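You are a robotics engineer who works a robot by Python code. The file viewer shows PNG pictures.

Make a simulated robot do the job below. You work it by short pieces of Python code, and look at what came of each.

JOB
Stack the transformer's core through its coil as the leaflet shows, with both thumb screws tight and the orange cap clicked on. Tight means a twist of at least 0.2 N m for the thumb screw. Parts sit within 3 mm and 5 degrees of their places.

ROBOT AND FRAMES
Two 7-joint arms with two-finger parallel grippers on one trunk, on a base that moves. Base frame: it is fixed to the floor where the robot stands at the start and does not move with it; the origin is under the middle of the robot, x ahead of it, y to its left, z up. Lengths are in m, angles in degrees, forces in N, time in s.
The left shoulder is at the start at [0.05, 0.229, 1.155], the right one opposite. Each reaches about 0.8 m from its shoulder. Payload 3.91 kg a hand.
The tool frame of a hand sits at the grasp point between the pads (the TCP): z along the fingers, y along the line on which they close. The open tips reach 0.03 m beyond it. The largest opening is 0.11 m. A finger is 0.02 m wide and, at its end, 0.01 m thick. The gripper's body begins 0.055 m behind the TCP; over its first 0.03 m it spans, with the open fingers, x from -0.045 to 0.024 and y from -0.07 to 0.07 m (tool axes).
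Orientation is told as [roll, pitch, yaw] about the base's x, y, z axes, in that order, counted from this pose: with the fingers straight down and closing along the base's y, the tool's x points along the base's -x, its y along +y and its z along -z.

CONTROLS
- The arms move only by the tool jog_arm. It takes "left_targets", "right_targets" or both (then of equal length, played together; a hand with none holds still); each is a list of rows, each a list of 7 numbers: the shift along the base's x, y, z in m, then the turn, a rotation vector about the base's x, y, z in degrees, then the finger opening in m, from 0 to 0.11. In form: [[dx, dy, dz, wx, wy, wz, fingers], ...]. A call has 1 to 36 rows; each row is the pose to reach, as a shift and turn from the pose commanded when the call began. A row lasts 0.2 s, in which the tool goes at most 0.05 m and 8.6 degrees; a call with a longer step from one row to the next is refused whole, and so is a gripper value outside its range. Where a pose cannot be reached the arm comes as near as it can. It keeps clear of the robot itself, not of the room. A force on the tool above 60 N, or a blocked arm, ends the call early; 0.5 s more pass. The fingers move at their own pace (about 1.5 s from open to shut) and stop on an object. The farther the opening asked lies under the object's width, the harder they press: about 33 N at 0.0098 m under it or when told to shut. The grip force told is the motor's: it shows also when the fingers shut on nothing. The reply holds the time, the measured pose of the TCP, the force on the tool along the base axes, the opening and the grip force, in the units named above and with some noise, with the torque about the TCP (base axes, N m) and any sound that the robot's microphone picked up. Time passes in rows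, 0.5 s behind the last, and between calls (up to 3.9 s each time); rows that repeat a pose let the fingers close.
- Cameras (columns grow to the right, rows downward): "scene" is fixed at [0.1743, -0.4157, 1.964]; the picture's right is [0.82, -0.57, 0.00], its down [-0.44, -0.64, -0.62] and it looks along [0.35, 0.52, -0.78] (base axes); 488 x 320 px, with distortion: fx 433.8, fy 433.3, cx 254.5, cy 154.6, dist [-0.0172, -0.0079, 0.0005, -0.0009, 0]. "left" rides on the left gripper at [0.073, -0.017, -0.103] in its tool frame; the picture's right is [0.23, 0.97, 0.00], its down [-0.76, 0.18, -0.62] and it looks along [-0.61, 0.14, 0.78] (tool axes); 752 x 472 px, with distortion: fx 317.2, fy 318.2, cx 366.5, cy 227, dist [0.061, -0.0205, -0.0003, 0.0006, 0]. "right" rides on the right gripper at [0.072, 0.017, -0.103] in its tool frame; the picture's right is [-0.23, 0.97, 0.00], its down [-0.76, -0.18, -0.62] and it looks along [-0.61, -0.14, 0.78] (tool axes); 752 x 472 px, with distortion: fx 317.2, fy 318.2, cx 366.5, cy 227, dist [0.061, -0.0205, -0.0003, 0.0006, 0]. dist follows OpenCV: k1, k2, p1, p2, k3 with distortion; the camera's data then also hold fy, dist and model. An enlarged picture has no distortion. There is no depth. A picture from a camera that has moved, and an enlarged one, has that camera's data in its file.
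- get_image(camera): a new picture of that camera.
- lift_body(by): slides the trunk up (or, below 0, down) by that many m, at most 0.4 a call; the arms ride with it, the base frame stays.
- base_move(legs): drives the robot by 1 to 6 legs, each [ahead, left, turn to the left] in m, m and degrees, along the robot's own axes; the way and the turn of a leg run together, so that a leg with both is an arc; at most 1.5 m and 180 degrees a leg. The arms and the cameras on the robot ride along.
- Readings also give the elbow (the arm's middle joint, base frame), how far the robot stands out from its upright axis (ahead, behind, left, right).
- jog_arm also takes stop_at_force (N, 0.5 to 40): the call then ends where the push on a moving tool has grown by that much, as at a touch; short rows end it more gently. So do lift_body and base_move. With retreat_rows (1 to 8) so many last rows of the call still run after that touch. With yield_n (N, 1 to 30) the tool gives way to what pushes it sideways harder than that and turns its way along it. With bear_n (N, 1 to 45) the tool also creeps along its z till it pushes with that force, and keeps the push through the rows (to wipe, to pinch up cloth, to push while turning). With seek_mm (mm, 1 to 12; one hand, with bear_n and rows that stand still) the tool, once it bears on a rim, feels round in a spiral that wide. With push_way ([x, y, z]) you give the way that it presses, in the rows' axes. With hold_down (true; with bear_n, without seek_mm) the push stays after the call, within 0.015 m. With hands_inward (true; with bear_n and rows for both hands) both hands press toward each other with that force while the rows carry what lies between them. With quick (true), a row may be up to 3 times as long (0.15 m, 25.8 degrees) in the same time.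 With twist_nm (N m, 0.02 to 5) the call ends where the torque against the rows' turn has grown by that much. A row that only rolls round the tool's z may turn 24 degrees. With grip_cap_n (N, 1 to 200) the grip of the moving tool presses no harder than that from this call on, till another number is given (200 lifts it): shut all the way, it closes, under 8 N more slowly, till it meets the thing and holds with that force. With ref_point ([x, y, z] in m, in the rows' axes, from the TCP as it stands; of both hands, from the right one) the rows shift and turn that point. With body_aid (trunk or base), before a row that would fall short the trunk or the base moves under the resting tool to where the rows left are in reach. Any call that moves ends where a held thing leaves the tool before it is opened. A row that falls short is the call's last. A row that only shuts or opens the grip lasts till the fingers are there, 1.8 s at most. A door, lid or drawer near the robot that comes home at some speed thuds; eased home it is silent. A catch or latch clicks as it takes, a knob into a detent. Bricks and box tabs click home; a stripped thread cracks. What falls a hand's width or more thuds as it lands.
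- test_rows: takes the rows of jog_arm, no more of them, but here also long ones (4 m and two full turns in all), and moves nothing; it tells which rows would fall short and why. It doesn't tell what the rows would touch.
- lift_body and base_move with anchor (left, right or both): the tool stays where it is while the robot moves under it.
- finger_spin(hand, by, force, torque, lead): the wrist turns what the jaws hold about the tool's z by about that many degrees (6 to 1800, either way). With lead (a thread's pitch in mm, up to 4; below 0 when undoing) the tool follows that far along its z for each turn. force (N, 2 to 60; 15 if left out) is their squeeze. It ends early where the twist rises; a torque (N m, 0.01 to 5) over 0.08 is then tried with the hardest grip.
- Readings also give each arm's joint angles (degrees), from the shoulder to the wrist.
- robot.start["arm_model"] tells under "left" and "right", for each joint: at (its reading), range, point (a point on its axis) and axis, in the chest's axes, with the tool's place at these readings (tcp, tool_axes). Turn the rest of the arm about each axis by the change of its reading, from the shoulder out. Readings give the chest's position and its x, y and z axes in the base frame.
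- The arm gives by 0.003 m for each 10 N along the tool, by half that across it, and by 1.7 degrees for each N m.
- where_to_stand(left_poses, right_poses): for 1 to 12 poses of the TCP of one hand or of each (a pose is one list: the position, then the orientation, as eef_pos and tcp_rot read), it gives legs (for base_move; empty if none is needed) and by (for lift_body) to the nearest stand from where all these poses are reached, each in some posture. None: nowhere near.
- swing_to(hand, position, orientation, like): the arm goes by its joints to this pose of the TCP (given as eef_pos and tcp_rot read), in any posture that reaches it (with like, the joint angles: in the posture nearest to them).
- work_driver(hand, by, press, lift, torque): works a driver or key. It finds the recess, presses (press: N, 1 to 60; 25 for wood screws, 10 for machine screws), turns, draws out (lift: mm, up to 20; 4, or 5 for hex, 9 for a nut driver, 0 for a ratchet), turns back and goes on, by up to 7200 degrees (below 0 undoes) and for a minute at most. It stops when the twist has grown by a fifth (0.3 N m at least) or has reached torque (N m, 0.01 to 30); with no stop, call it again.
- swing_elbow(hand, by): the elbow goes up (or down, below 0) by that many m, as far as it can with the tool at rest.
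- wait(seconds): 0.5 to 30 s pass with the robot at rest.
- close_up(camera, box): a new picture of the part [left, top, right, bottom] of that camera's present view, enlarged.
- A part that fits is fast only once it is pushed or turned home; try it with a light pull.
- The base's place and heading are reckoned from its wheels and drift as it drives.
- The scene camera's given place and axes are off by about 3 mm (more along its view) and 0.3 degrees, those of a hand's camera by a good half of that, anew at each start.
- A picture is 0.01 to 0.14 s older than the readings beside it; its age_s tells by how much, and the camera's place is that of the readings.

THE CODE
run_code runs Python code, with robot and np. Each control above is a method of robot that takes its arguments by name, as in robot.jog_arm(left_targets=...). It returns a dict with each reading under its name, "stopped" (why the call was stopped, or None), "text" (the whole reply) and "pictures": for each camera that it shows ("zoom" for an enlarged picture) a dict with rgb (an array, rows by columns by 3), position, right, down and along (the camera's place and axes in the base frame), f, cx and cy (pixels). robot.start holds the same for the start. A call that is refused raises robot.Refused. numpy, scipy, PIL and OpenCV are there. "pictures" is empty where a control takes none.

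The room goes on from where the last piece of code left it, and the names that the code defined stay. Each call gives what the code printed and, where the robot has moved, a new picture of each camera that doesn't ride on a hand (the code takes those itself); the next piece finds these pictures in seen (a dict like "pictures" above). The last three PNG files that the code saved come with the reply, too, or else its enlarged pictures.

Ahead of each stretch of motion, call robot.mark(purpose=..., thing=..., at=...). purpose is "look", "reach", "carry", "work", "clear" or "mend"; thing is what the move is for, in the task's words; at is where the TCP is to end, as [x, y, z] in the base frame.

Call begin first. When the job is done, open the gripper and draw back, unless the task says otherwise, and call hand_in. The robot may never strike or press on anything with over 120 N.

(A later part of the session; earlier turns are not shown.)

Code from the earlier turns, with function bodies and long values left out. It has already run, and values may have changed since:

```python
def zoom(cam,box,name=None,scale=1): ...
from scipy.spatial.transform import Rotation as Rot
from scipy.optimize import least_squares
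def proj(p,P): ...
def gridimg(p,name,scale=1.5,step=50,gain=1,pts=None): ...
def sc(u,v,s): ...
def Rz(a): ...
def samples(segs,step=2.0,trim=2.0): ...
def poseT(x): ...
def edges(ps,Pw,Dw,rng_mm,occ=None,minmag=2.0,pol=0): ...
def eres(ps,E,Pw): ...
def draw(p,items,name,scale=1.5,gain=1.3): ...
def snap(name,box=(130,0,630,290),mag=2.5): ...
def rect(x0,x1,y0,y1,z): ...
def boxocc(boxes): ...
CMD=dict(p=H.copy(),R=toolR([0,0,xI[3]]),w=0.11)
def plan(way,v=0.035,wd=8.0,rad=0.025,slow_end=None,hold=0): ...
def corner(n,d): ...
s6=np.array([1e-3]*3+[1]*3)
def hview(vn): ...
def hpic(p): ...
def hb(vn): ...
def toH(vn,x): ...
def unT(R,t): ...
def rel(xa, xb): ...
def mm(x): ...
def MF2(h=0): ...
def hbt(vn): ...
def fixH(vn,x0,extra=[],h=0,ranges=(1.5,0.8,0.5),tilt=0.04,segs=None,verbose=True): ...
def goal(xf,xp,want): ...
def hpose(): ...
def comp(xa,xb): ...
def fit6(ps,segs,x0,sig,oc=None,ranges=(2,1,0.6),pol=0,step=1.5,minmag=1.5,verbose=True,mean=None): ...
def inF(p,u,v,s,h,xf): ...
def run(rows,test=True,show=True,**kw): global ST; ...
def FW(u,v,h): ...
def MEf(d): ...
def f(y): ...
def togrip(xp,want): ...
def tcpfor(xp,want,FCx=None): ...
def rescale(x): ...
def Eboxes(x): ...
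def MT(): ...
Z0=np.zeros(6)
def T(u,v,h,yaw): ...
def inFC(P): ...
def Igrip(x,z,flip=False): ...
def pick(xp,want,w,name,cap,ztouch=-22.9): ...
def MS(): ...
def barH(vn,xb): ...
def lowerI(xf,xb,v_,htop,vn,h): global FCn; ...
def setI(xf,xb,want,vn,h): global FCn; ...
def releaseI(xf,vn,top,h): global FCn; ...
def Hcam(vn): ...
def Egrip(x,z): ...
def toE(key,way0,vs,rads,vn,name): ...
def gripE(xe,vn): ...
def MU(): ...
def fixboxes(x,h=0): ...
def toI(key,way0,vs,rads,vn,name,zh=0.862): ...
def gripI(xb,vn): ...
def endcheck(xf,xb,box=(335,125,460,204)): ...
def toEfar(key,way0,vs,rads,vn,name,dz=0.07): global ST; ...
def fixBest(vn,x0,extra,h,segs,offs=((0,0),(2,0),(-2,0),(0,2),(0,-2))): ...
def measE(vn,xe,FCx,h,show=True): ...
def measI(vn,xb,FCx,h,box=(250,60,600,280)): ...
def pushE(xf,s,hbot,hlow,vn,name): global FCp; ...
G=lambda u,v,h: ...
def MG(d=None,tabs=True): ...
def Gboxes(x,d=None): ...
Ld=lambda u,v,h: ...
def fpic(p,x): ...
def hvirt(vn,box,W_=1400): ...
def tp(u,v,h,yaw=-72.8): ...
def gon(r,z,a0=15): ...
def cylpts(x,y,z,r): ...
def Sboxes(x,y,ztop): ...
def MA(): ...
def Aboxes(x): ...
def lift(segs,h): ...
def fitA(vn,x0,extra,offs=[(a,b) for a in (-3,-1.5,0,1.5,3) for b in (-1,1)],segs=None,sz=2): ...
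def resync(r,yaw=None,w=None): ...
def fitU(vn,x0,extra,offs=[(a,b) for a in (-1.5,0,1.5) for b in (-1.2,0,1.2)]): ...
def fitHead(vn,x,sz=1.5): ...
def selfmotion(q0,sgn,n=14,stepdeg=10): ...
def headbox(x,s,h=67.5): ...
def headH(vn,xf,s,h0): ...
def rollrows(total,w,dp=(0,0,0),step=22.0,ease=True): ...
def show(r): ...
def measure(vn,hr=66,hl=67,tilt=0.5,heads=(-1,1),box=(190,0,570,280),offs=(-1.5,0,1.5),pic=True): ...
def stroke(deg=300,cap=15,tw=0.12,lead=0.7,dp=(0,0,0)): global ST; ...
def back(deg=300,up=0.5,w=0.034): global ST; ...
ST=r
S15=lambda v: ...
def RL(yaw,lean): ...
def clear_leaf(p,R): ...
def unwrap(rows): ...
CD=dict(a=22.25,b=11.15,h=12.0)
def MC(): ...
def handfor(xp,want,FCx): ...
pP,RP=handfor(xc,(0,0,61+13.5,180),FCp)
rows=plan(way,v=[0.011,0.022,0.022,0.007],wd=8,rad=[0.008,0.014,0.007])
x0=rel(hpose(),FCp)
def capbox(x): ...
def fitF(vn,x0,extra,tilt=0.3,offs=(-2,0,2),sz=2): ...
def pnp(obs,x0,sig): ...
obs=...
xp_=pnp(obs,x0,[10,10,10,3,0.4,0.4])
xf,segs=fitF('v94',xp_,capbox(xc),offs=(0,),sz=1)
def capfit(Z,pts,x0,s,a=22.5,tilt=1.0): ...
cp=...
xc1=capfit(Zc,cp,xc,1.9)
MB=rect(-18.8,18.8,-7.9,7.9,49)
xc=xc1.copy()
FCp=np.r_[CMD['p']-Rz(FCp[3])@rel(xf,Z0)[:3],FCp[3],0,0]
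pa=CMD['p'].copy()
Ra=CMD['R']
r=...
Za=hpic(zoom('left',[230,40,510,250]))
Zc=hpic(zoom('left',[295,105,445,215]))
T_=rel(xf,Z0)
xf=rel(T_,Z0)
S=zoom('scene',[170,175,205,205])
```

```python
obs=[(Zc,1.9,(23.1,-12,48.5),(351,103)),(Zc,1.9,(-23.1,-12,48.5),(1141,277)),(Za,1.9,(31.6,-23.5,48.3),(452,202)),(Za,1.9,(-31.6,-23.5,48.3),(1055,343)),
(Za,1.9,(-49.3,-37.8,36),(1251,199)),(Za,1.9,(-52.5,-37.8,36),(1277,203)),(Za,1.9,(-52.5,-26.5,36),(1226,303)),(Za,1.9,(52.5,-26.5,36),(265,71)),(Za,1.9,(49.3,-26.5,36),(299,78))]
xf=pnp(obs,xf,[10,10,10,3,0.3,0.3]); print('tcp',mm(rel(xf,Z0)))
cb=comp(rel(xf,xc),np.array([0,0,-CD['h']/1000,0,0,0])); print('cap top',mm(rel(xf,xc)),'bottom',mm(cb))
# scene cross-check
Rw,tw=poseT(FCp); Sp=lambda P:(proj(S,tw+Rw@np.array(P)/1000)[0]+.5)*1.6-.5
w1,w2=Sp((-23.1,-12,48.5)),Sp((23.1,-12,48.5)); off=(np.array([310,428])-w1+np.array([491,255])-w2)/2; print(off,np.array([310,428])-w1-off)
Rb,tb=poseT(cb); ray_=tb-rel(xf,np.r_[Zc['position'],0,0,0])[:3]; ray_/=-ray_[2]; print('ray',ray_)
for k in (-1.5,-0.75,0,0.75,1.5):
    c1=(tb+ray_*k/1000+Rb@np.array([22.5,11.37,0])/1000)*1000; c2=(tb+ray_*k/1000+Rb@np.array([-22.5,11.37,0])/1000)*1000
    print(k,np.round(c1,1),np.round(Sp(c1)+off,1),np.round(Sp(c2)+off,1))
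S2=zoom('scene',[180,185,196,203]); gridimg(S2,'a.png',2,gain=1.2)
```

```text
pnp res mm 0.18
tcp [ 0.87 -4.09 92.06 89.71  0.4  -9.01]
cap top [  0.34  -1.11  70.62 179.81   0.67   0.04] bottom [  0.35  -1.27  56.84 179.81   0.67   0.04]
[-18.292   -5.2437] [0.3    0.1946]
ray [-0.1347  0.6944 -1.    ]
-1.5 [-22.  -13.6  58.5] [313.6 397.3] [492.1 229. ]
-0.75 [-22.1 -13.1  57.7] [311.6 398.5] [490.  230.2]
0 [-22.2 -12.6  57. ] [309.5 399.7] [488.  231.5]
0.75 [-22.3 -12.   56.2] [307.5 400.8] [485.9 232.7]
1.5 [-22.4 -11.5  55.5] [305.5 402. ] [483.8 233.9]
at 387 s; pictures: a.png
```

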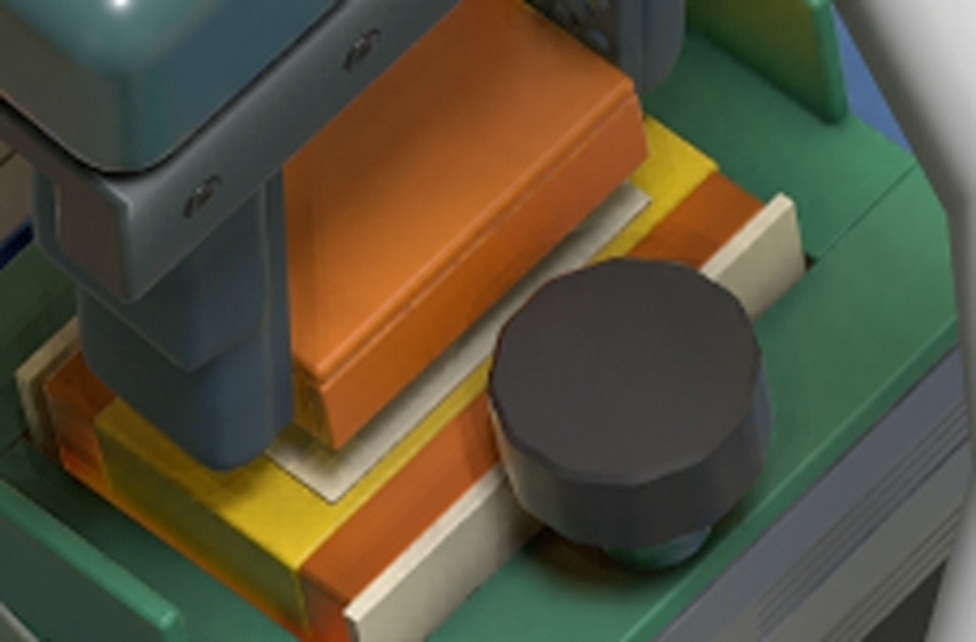

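```python
Sp=lambda P:(proj(S2,tw+Rw@np.array(P)/1000)[0]+.5)*2-.5
o1,o2=np.array([333,501.]),np.array([652,201.])
w1,w2=Sp((-23.1,-12,48.5)),Sp((23.1,-12,48.5)); print(o1-w1,o2-w2); off=(o1-w1+o2-w2)/2
for k in (-0.75,0,0.75,1.5):
    c1=(tb+ray_*k/1000+Rb@np.array([22.4,11.3,0])/1000)*1000; c2=(tb+ray_*k/1000+Rb@np.array([-22.4,11.3,0])/1000)*1000
    print(k,np.round((tb+ray_*k/1000)*1000,2),np.round(Sp(c1)+off-[336,449],1),np.round(Sp(c2)+off-[648,155],1))
```

```text
[-28.766  -11.0305] [-32.1156  -4.6372]
-0.75 [ 0.45 -1.79 57.59] [-1.2  2.1] [ 2.2 -1.2]
0 [ 0.35 -1.27 56.84] [-4.8  4.2] [-1.5  1. ]
0.75 [ 0.25 -0.75 56.09] [-8.4  6.3] [-5.2  3.2]
1.5 [ 0.15 -0.23 55.34] [-11.9   8.4] [-8.8  5.4]
at 387 s; pictures: none, as the robot has not moved
```

```python
pa=CMD['p'].copy(); Ra=CMD['R']
r=run(plan([(pa+Ld(-0.35,1.45,-0.8),Ra,0.03),(pa+Ld(-0.35,1.45,-4),Ra,0.03),(pa+Ld(-0.35,1.45,-9),Ra,0.03)],v=[0.001,0.001,0.0015],rad=0),stop_at_force=5); assert r
print('sunk',(pa-CMD['p'])[2]*1000)
Za=hpic(zoom('left',[230,40,510,250])); Zc=hpic(zoom('left',[295,105,445,215]))
gridimg(Za,'a.png',1.9,gain=1.4); gridimg(Zc,'b.png',1.9,gain=1.4)
S2=zoom('scene',[180,185,196,203]); gridimg(S2,'c.png',2,gain=1.2)
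```

```text
t 390.0 stop stopped in row 10 (left hand): the force on the tool changed by as much as was asked; the commanded pose now lies on the row's line, as far along as the tool got pos [0.4164, 0.302, 0.8988] loc [  5.5  -3.1 898.8] rot [0.0, -8.6, 106.9] F [-0.2, 0.1, -0.2] T [0.0, -0.01, -0.02] w 0.0443 g 26.0
   q [78.0, 110.3, -122.0, 135.6, 55.4, -66.0, 159.8] elbow [-101.  191. 1252.] chest [0.1316, -0.054, 1.2454]
   rows 10 meas-cmd [-0.5  0.  -0. ]
sunk 7.624999999999993
at 390 s; pictures: scene, a.png, b.png, c.png
```

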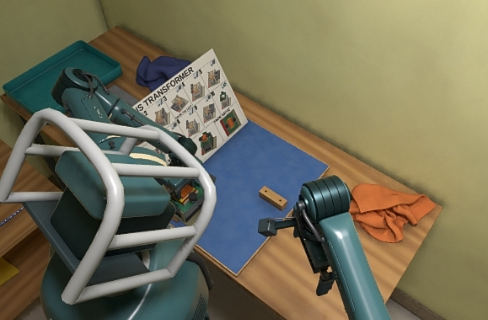

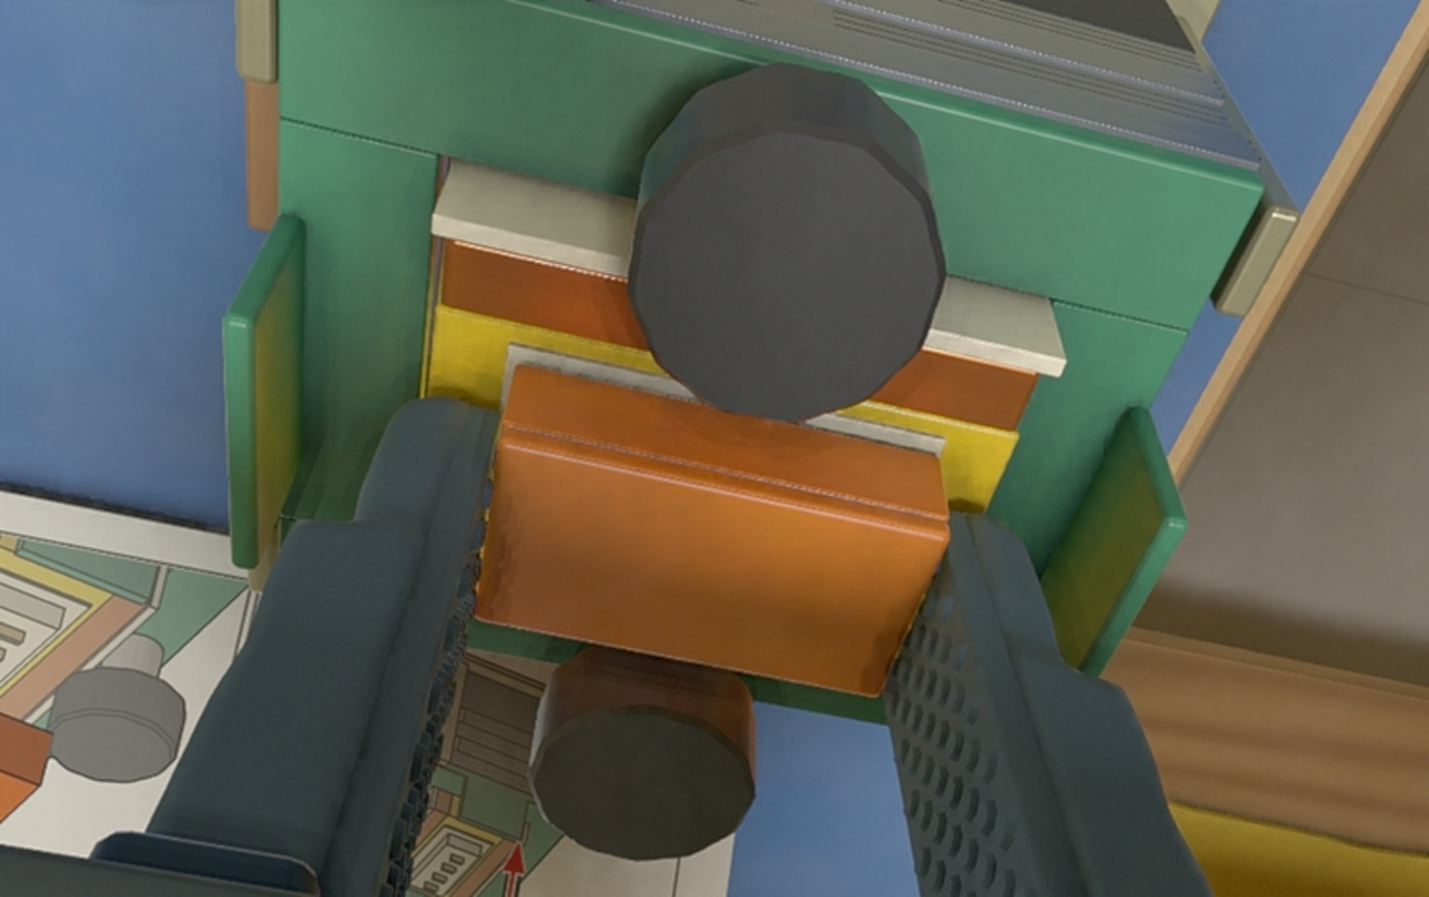

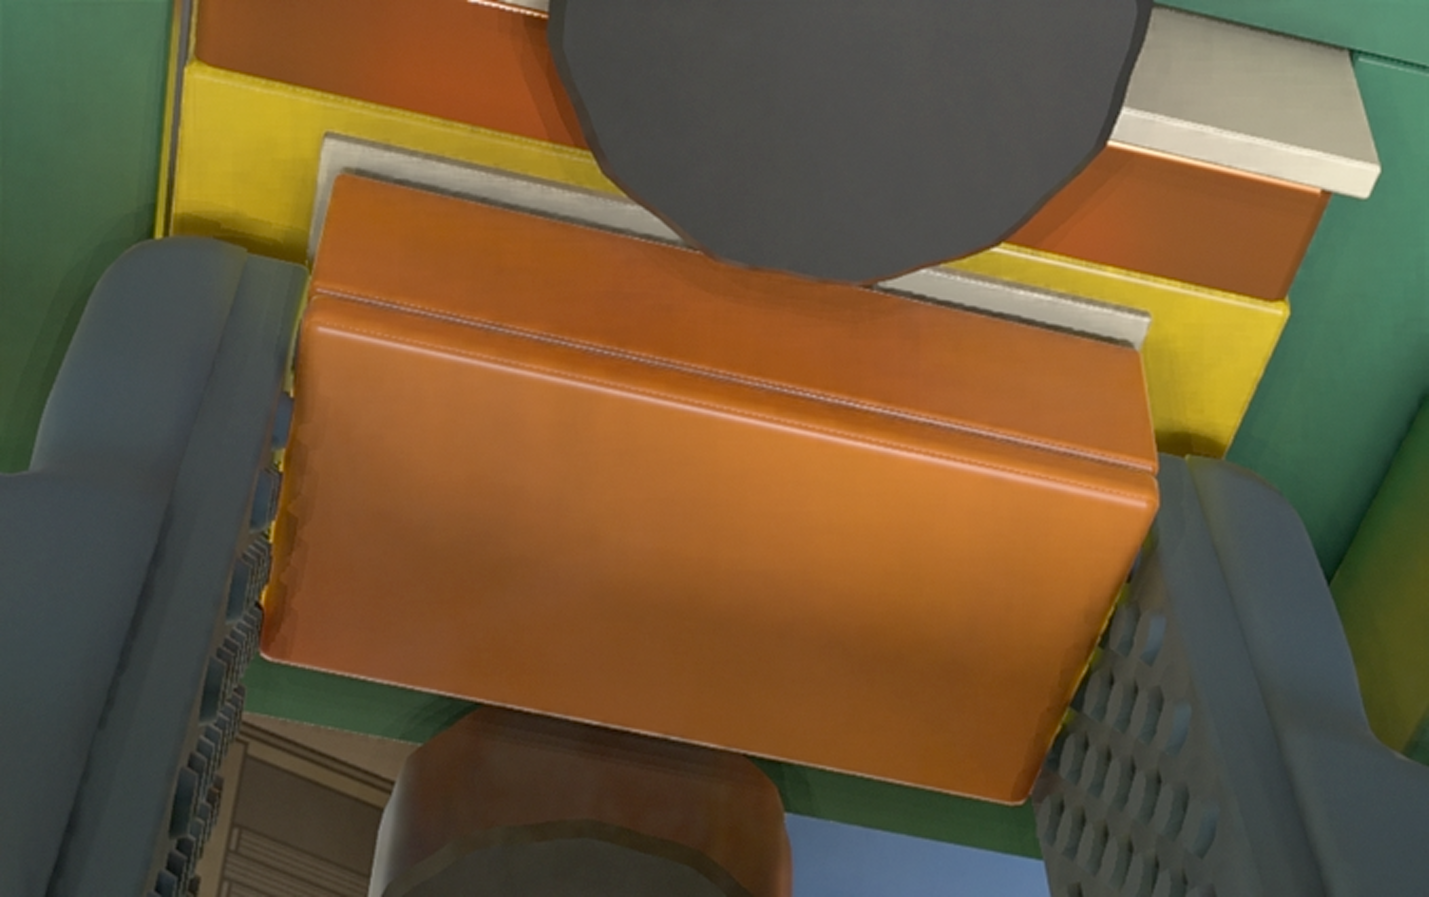

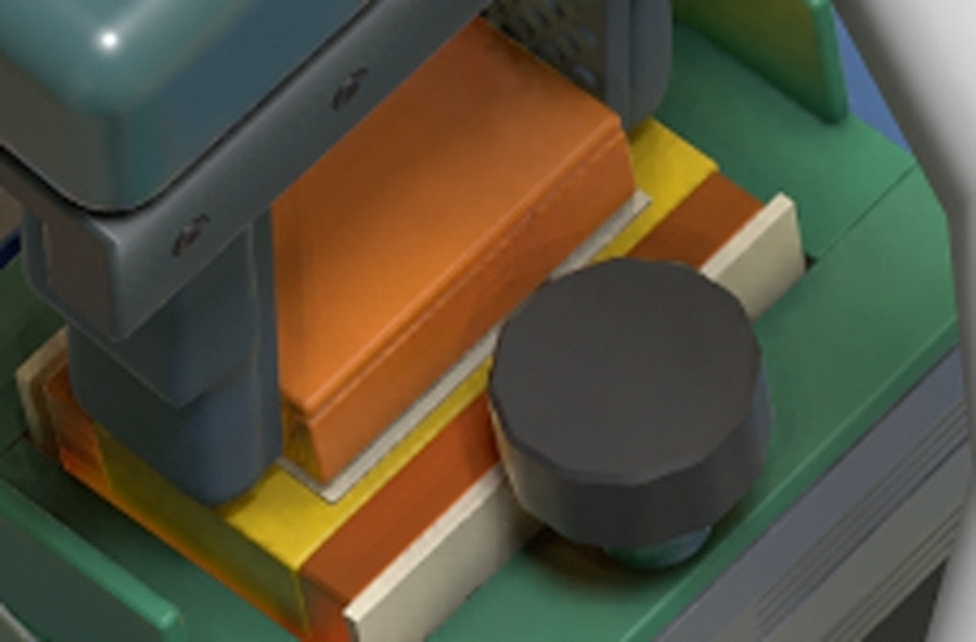

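```python
pa=CMD['p'].copy()
robot.mark(purpose='work',thing='press the orange cap until it clicks',at=list(pa-[0,0,0.0015]))
r=run([[0,0,-0.001*(i+1),0,0,0,0.03] for i in range(10)],stop_at_force=20); assert r
print(r['text'].split('\n')[-3:]); print('sunk',(pa-CMD['p'])[2]*1000)
Zc=hpic(zoom('left',[295,105,445,215])); gridimg(Zc,'b.png',1.9,gain=1.4)
S2=zoom('scene',[180,185,196,203]); gridimg(S2,'c.png',2,gain=1.2)
```

```text
t 392.3 stop stopped in row 9 (left hand): the force on the tool changed by as much as was asked; the commanded pose now lies on the row's line, as far along as the tool got pos [0.4181, 0.3023, 0.8963] loc [  7.2  -3.3 896.3] rot [-0.1, -8.8, 106.8] F [-1.7, -1.0, 4.0] T [-0.01, 0.07, -0.02] w 0.0443 g 26.1
   q [77.7, 109.8, -122.0, 135.3, 55.3, -66.0, 160.2] elbow [ -97.  195. 1252.] chest [0.1313, -0.0544, 1.2452]
   rows 10 meas-cmd [1.2 0.3 1.5]
   NOTE ['heard: snap']
['chest axes: [[0.9503, -0.3114, 0.0002], [0.3114, 0.9503, 0.0004], [-0.0004, -0.0003, 1.0]]', 'heard: snap', "stopped in row 9 (left hand): the force on the tool changed by as much as was asked; the commanded pose now lies on the row's line, as far along as the tool got"]
sunk 4.0000000000000036
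at 392 s; pictures: scene, b.png, c.png
```

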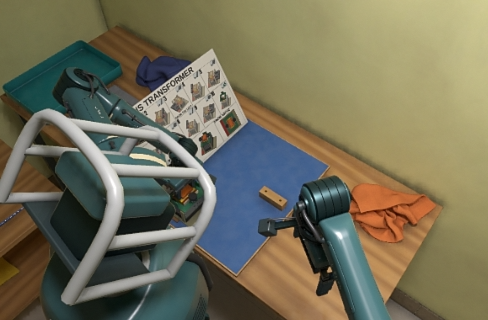

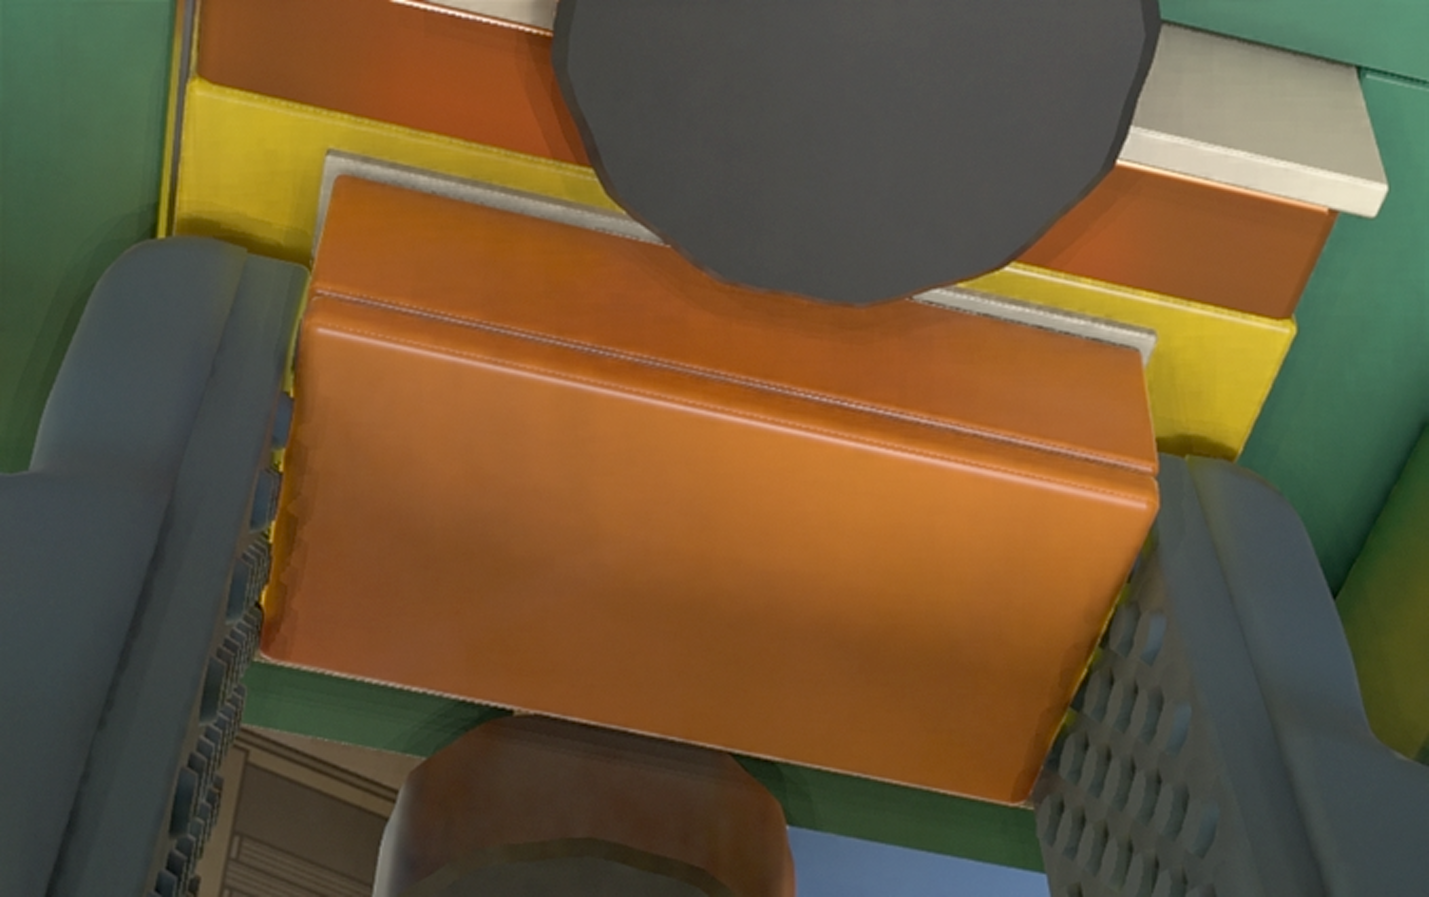

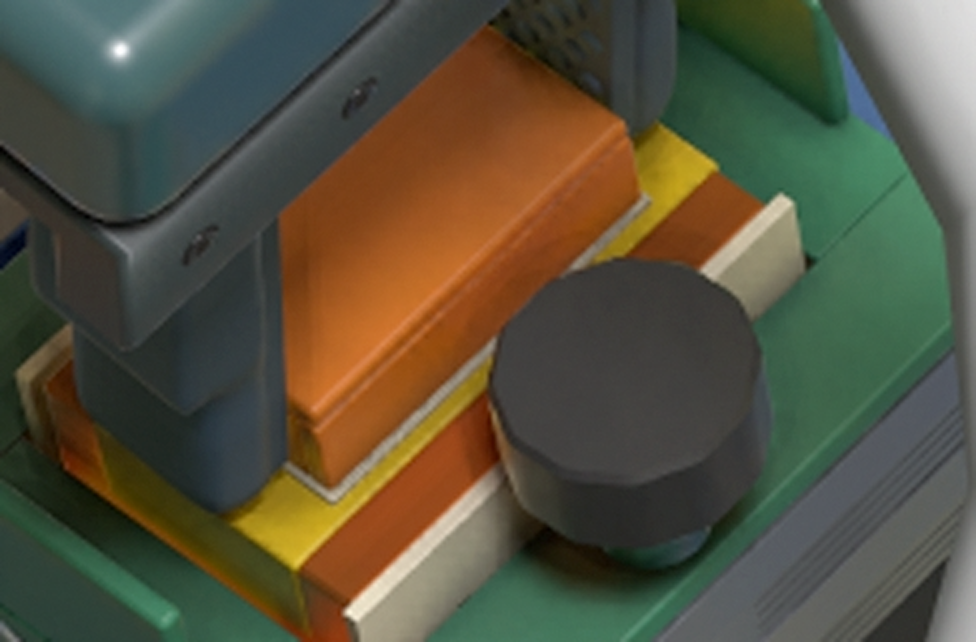

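```python
robot.mark(purpose='work',thing='try the orange cap with a light pull',at=list(CMD['p']+[0,0,0.003]))
r=run([[0,0,0.001,0,0,0,0.03],[0,0,0.002,0,0,0,0.03],[0,0,0.0028,0,0,0,0.03]]); assert r
Zc=hpic(zoom('left',[295,105,445,215])); gridimg(Zc,'b.png',1.9,gain=1.4)
```

```text
t 393.2 stop None pos [0.4175, 0.3033, 0.9009] loc [  6.9  -2.2 900.9] rot [-0.2, -8.8, 106.8] F [0.1, -0.6, -0.1] T [0.0, -0.01, 0.05] w 0.0443 g 26.4
   q [77.7, 110.3, -121.3, 135.8, 55.6, -66.5, 159.9] elbow [-100.  196. 1255.] chest [0.1317, -0.0539, 1.2454]
   rows 3 meas-cmd [0.5 1.3 3.3]
   NOTE ['heard: pop']
at 393 s; pictures: scene, b.png
```

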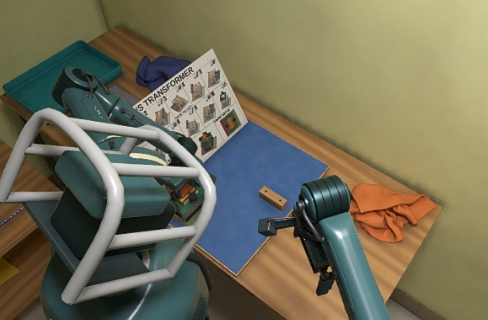

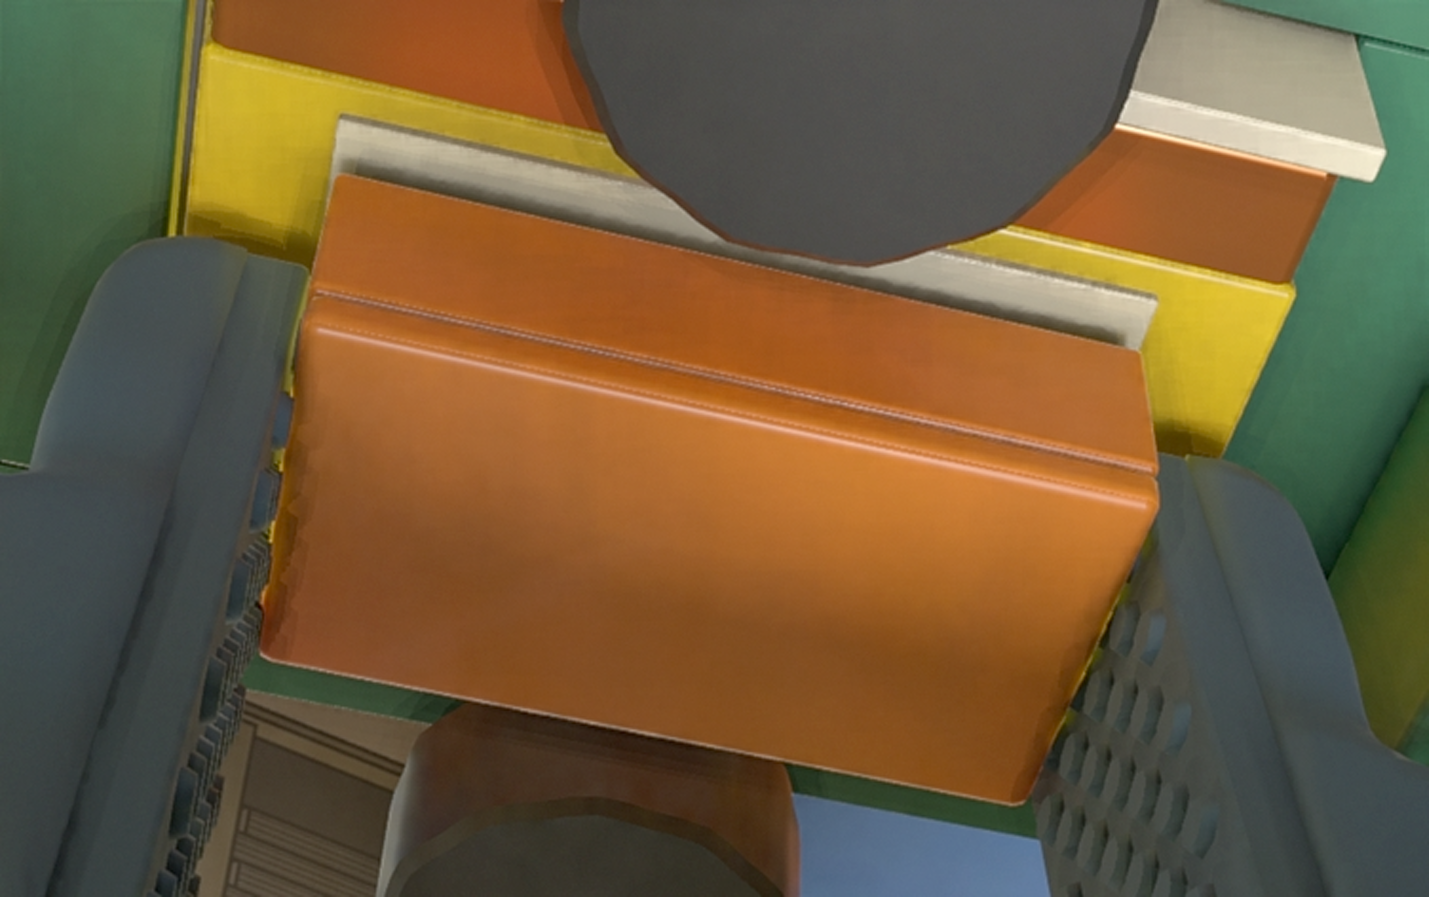

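```python
robot.mark(purpose='mend',thing='lift the orange cap clear and set it on again',at=list(CMD['p']-[0,0,0.002]))
r=run([[0,0,0.002,0,0,0,0.03],[0,0,0.004,0,0,0,0.03]]); assert r
Za=hpic(zoom('left',[230,40,510,250])); Zc=hpic(zoom('left',[295,105,445,215]))
gridimg(Za,'a.png',1.9,gain=1.4); gridimg(Zc,'b.png',1.9,gain=1.4)
```

```text
t 394.0 stop None pos [0.4183, 0.3017, 0.9055] loc [  7.2  -4.  905.5] rot [-0.2, -8.7, 107.0] F [-0.2, 0.1, -1.1] T [-0.01, -0.01, 0.01] w 0.0443 g 25.6
   q [77.7, 110.8, -120.5, 136.3, 56.2, -67.1, 159.4] elbow [-101.  195. 1258.] chest [0.1316, -0.054, 1.2454]
   rows 2 meas-cmd [ 1.4 -0.3  3.9]
at 394 s; pictures: scene, a.png, b.png
```

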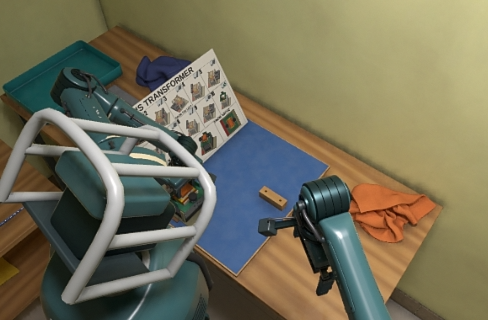

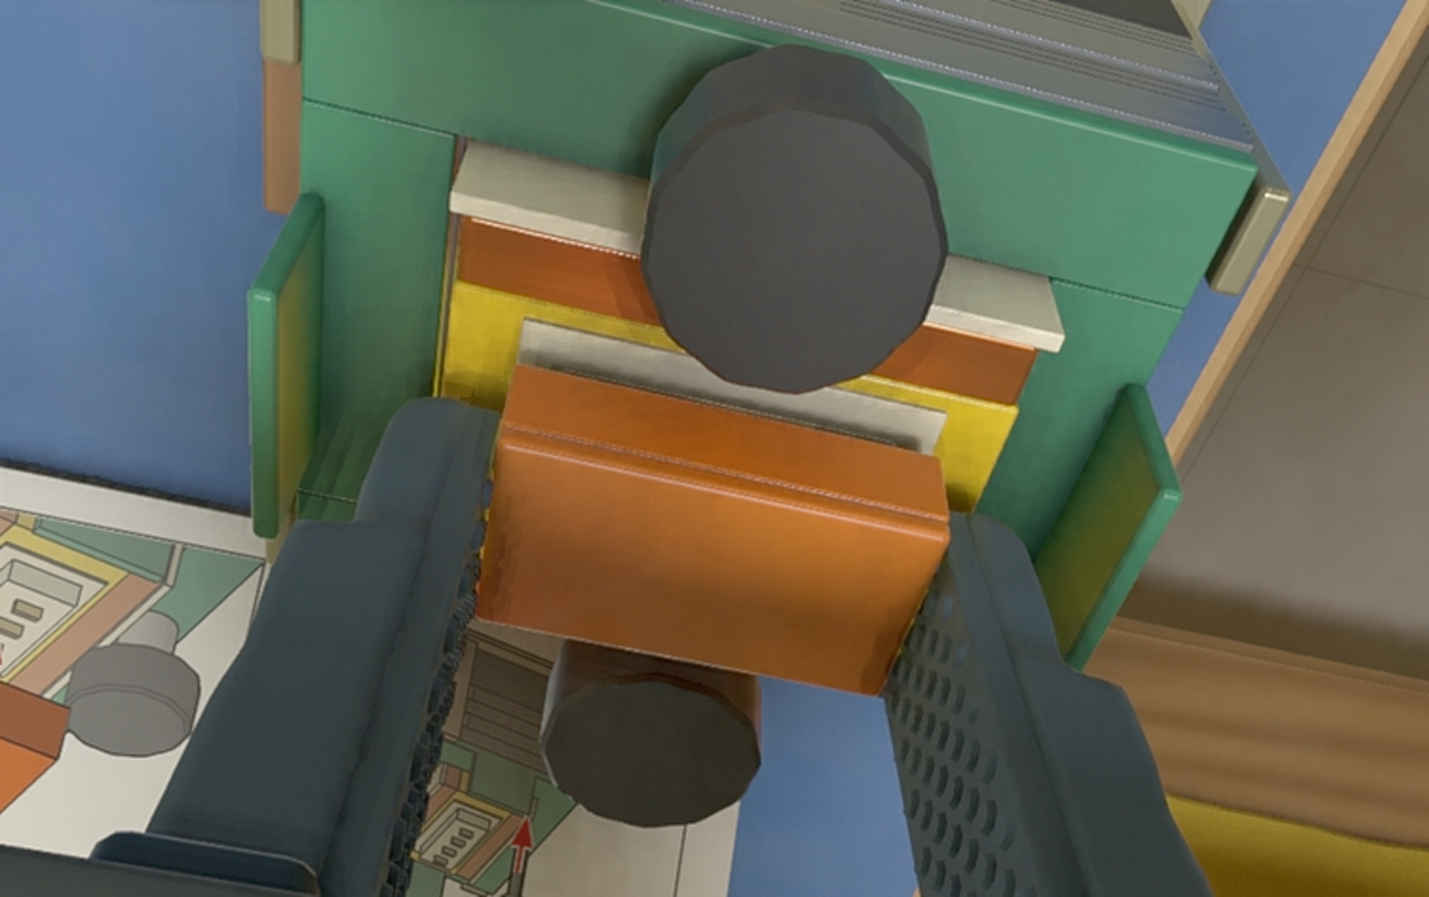

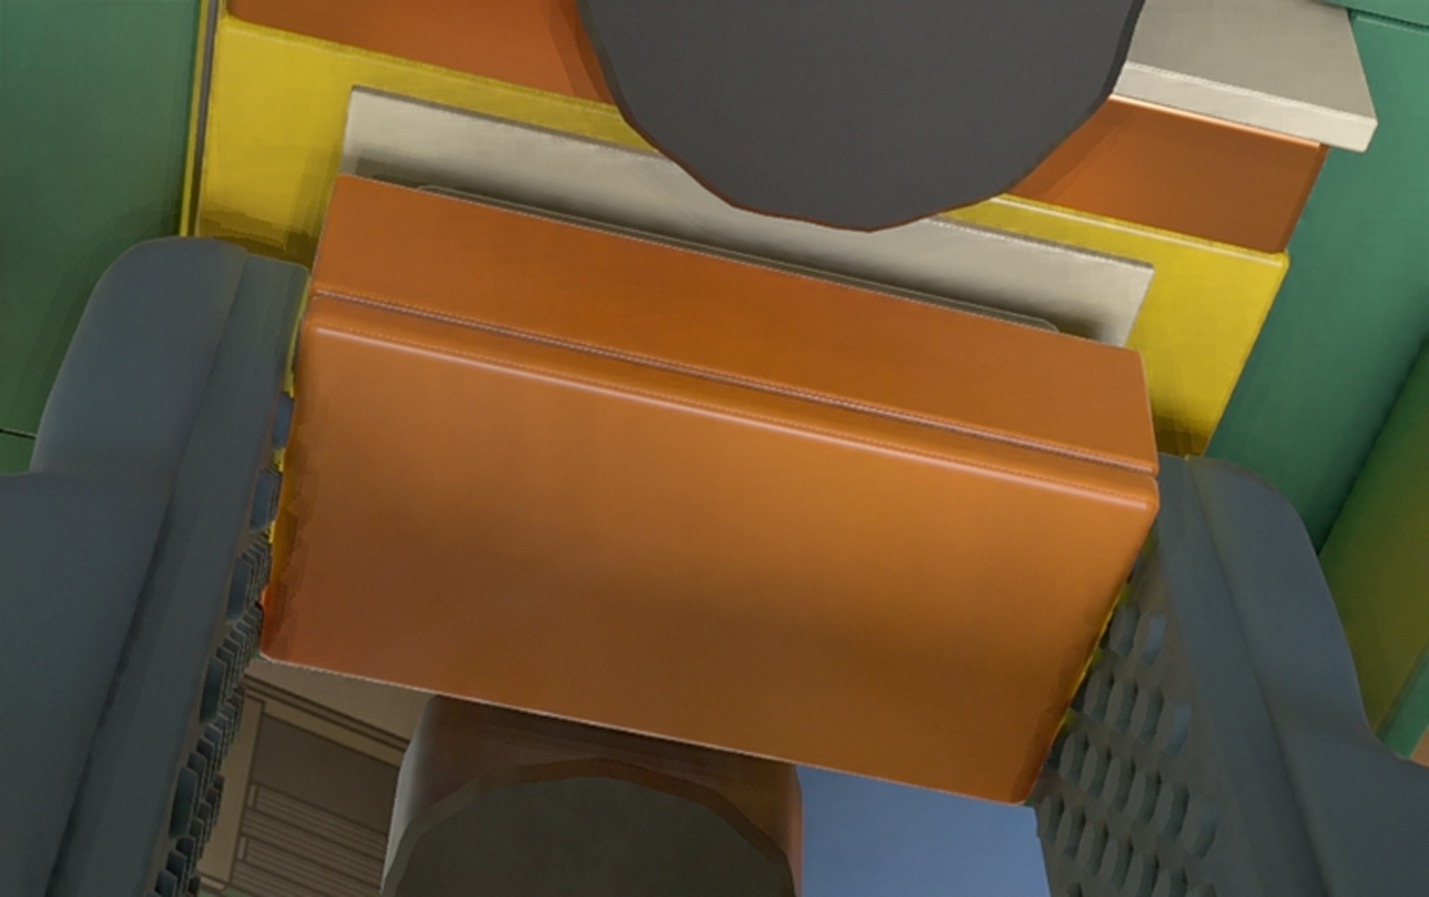

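```python
obs=[(Zc,1.9,(23.1,-12,48.5),(353,86)),(Zc,1.9,(-23.1,-12,48.5),(1155,265)),(Za,1.9,(31.6,-23.5,48.3),(452,191)),(Za,1.9,(-31.6,-23.5,48.3),(1064,335)),
(Za,1.9,(-49.3,-37.8,36),(1264,189)),(Za,1.9,(-52.5,-37.8,36),(1290,193)),(Za,1.9,(-52.5,-26.5,36),(1238,296)),(Za,1.9,(52.5,-26.5,36),(261,57)),(Za,1.9,(49.3,-26.5,36),(296,65))]
xf=pnp(obs,xf,[10,10,10,3,0.3,0.3]); cb=comp(rel(xf,xc),np.array([0,0,-CD['h']/1000,0,0,0])); print('bottom',mm(cb))
du=float(np.clip(-cb[0]*1000,-0.7,0.7)); dv=float(np.clip(-cb[1]*1000,-0.4,0.4)); print(du,dv)
pa=CMD['p'].copy(); Ra=CMD['R']
r=run(plan([(pa+Ld(du,dv,-0.5),Ra,0.03),(pa+Ld(du,dv,-5.0),Ra,0.03)],v=[0.001,0.0012],rad=0),stop_at_force=5); assert r
Zc=hpic(zoom('left',[295,105,445,215])); gridimg(Zc,'b.png',1.9,gain=1.4)
```

```text
pnp res mm 0.21
bottom [  0.37   0.56  55.28 179.87   0.67   0.03]
-0.3650224321383302 -0.4
t 395.5 stop None pos [0.4178, 0.3022, 0.8992] loc [  6.9  -3.3 899.2] rot [-0.2, -8.7, 107.0] F [0.1, 0.4, -0.1] T [0.03, -0.02, 0.0] w 0.0443 g 25.4
   q [77.4, 110.1, -121.5, 135.7, 55.3, -66.1, 160.3] elbow [-100.  195. 1254.] chest [0.1317, -0.054, 1.2454]
   rows 6 meas-cmd [1.1 0.7 2.6]
at 395 s; pictures: scene, b.png
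```

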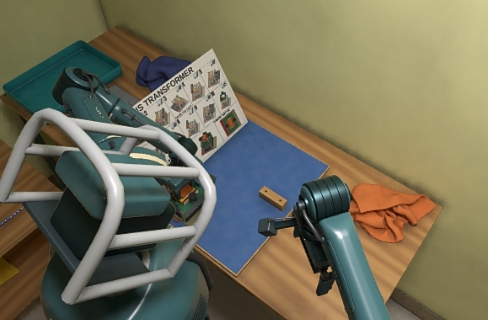

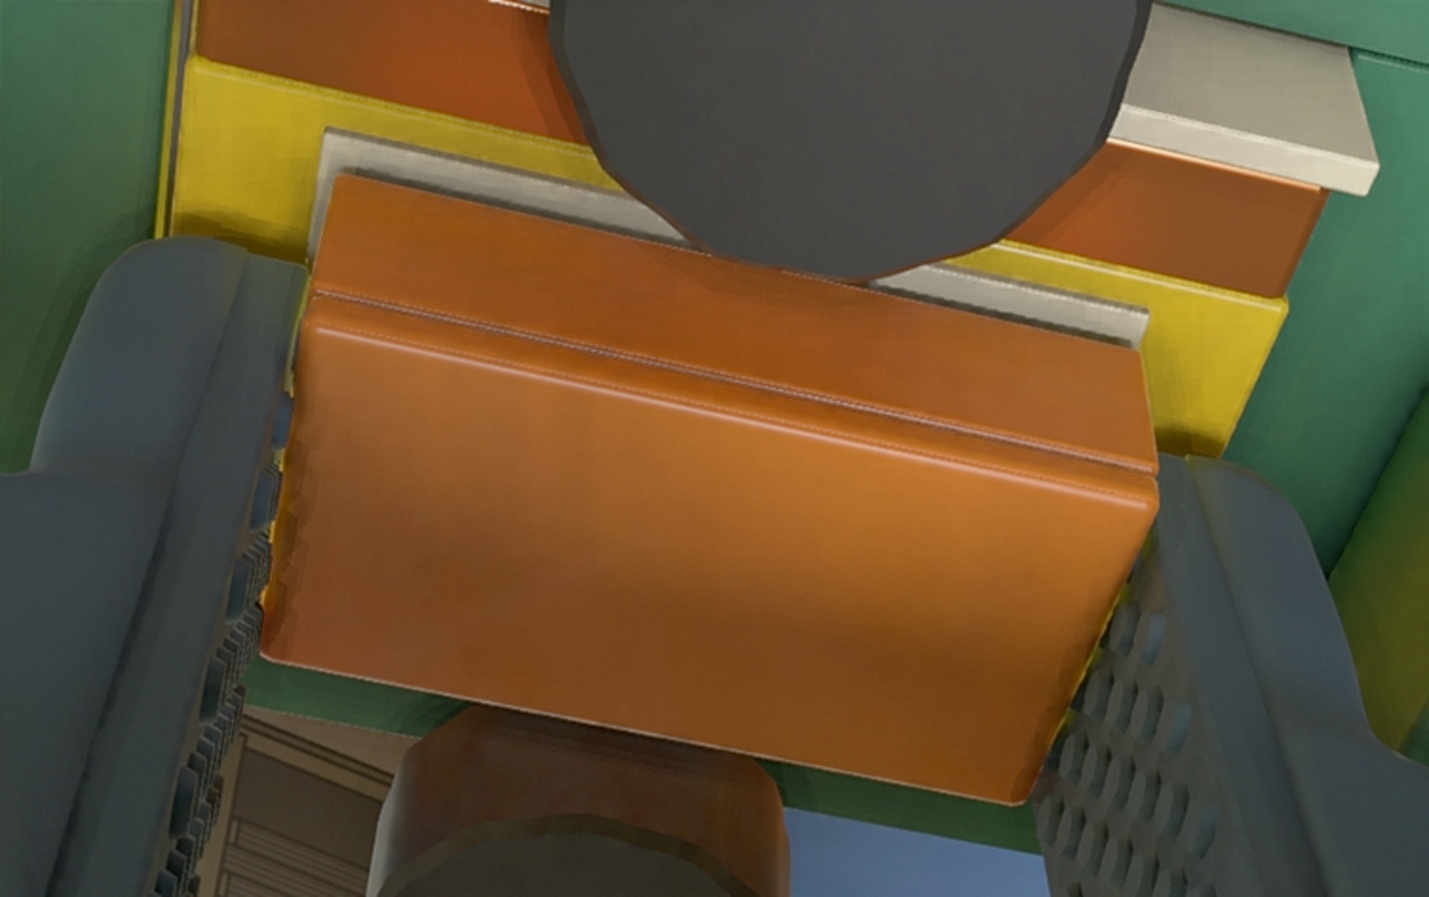

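```python
robot.mark(purpose='work',thing='press the orange cap until it clicks',at=list(np.array(ST['left_eef_pos'])-[0,0,0.0025]))
r=run([[0,0,-0.00125*(i+1),0,0,0,0.03] for i in range(6)],stop_at_force=35); assert r
Zc=hpic(zoom('left',[295,105,445,215])); gridimg(Zc,'b.png',1.9,gain=1.4)
```

```text
t 396.9 stop None pos [0.4173, 0.3023, 0.8959] loc [  6.4  -3.1 895.9] rot [-0.2, -8.8, 107.0] F [-0.4, 4.6, 19.6] T [-0.03, 0.06, 0.0] w 0.0443 g 26.1
   q [77.2, 109.5, -121.7, 135.2, 55.1, -65.7, 160.5] elbow [ -96.  193. 1253.] chest [0.1316, -0.0544, 1.2445]
   rows 6 meas-cmd [0.6 0.8 6.8]
   NOTE ['heard: snap']
at 397 s; pictures: scene, b.png
```

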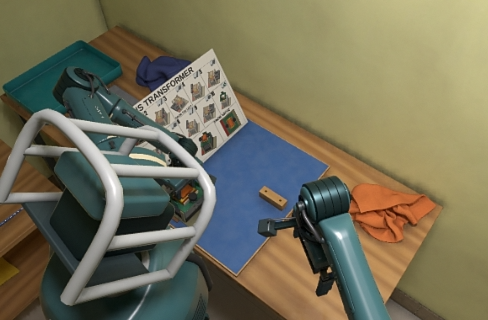

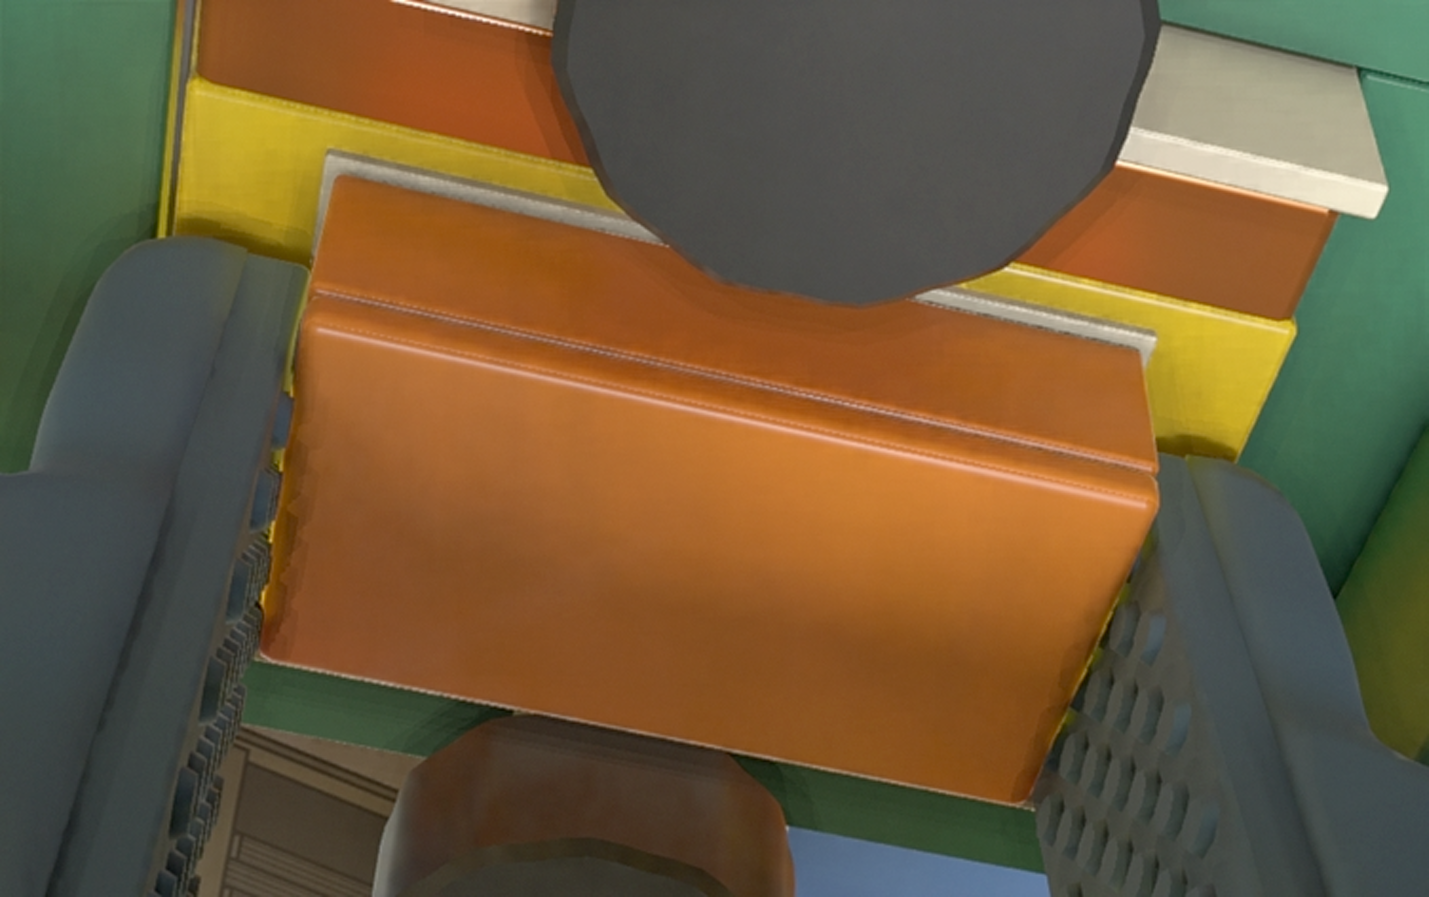

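```python
robot.mark(purpose='work',thing='try the orange cap with a light pull',at=list(ST['left_eef_pos']))
r=run([[0,0,0.0015,0,0,0,0.03],[0,0,0.003,0,0,0,0.03],[0,0,0.0042,0,0,0,0.03],[0,0,0.0042,0,0,0,0.03],[0,0,0.0042,0,0,0,0.03]]); assert r
print([l for l in r['text'].split('\n') if 'mean' in l or 'heard' in l])
```

```text
t 398.0 stop None pos [0.4172, 0.3024, 0.8959] loc [  6.3  -3.  895.9] rot [-0.3, -8.7, 106.6] F [0.2, 0.5, 2.8] T [-0.04, -0.1, -0.09] w 0.0443 g 25.9
   q [77.1, 109.8, -121.6, 135.5, 54.9, -65.6, 160.4] elbow [ -99.  192. 1254.] chest [0.1326, -0.0538, 1.2443]
   rows 5 meas-cmd [0.5 0.9 2.6]
['left_mean force: [-0.39, 1.31, 3.65]', 'right_mean force: [0.48, 0.0, -0.21]']
at 398 s; pictures: scene
```

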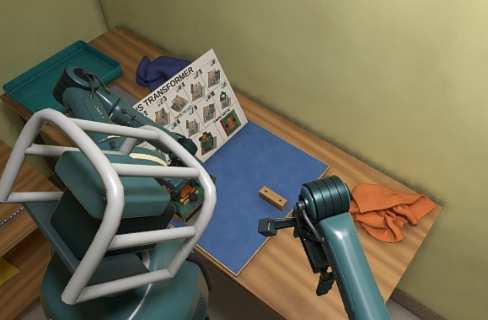

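```python
r=run([[0,0,0.0013,0,0,0,0.03]]*3); assert r
print([l for l in r['text'].split('\n') if 'mean' in l or 'heard' in l])
Zc=hpic(zoom('left',[295,105,445,215])); gridimg(Zc,'b.png',1.9,gain=1.4)
```

```text
t 398.8 stop None pos [0.4171, 0.3024, 0.8959] loc [  6.2  -2.9 895.9] rot [-0.1, -8.7, 106.9] F [-0.6, 0.3, 0.9] T [-0.01, 0.03, -0.01] w 0.0443 g 26.1
   q [77.1, 109.6, -121.5, 135.5, 55.1, -65.8, 160.6] elbow [ -97.  189. 1256.] chest [0.1327, -0.0537, 1.2444]
   rows 3 meas-cmd [0.4 0.9 1.3]
   NOTE ['heard: pop']
['left_mean force: [0.32, 0.05, 0.26]', 'right_mean force: [-0.14, 0.07, 0.3]', 'heard: pop']
at 399 s; pictures: scene, b.png
```

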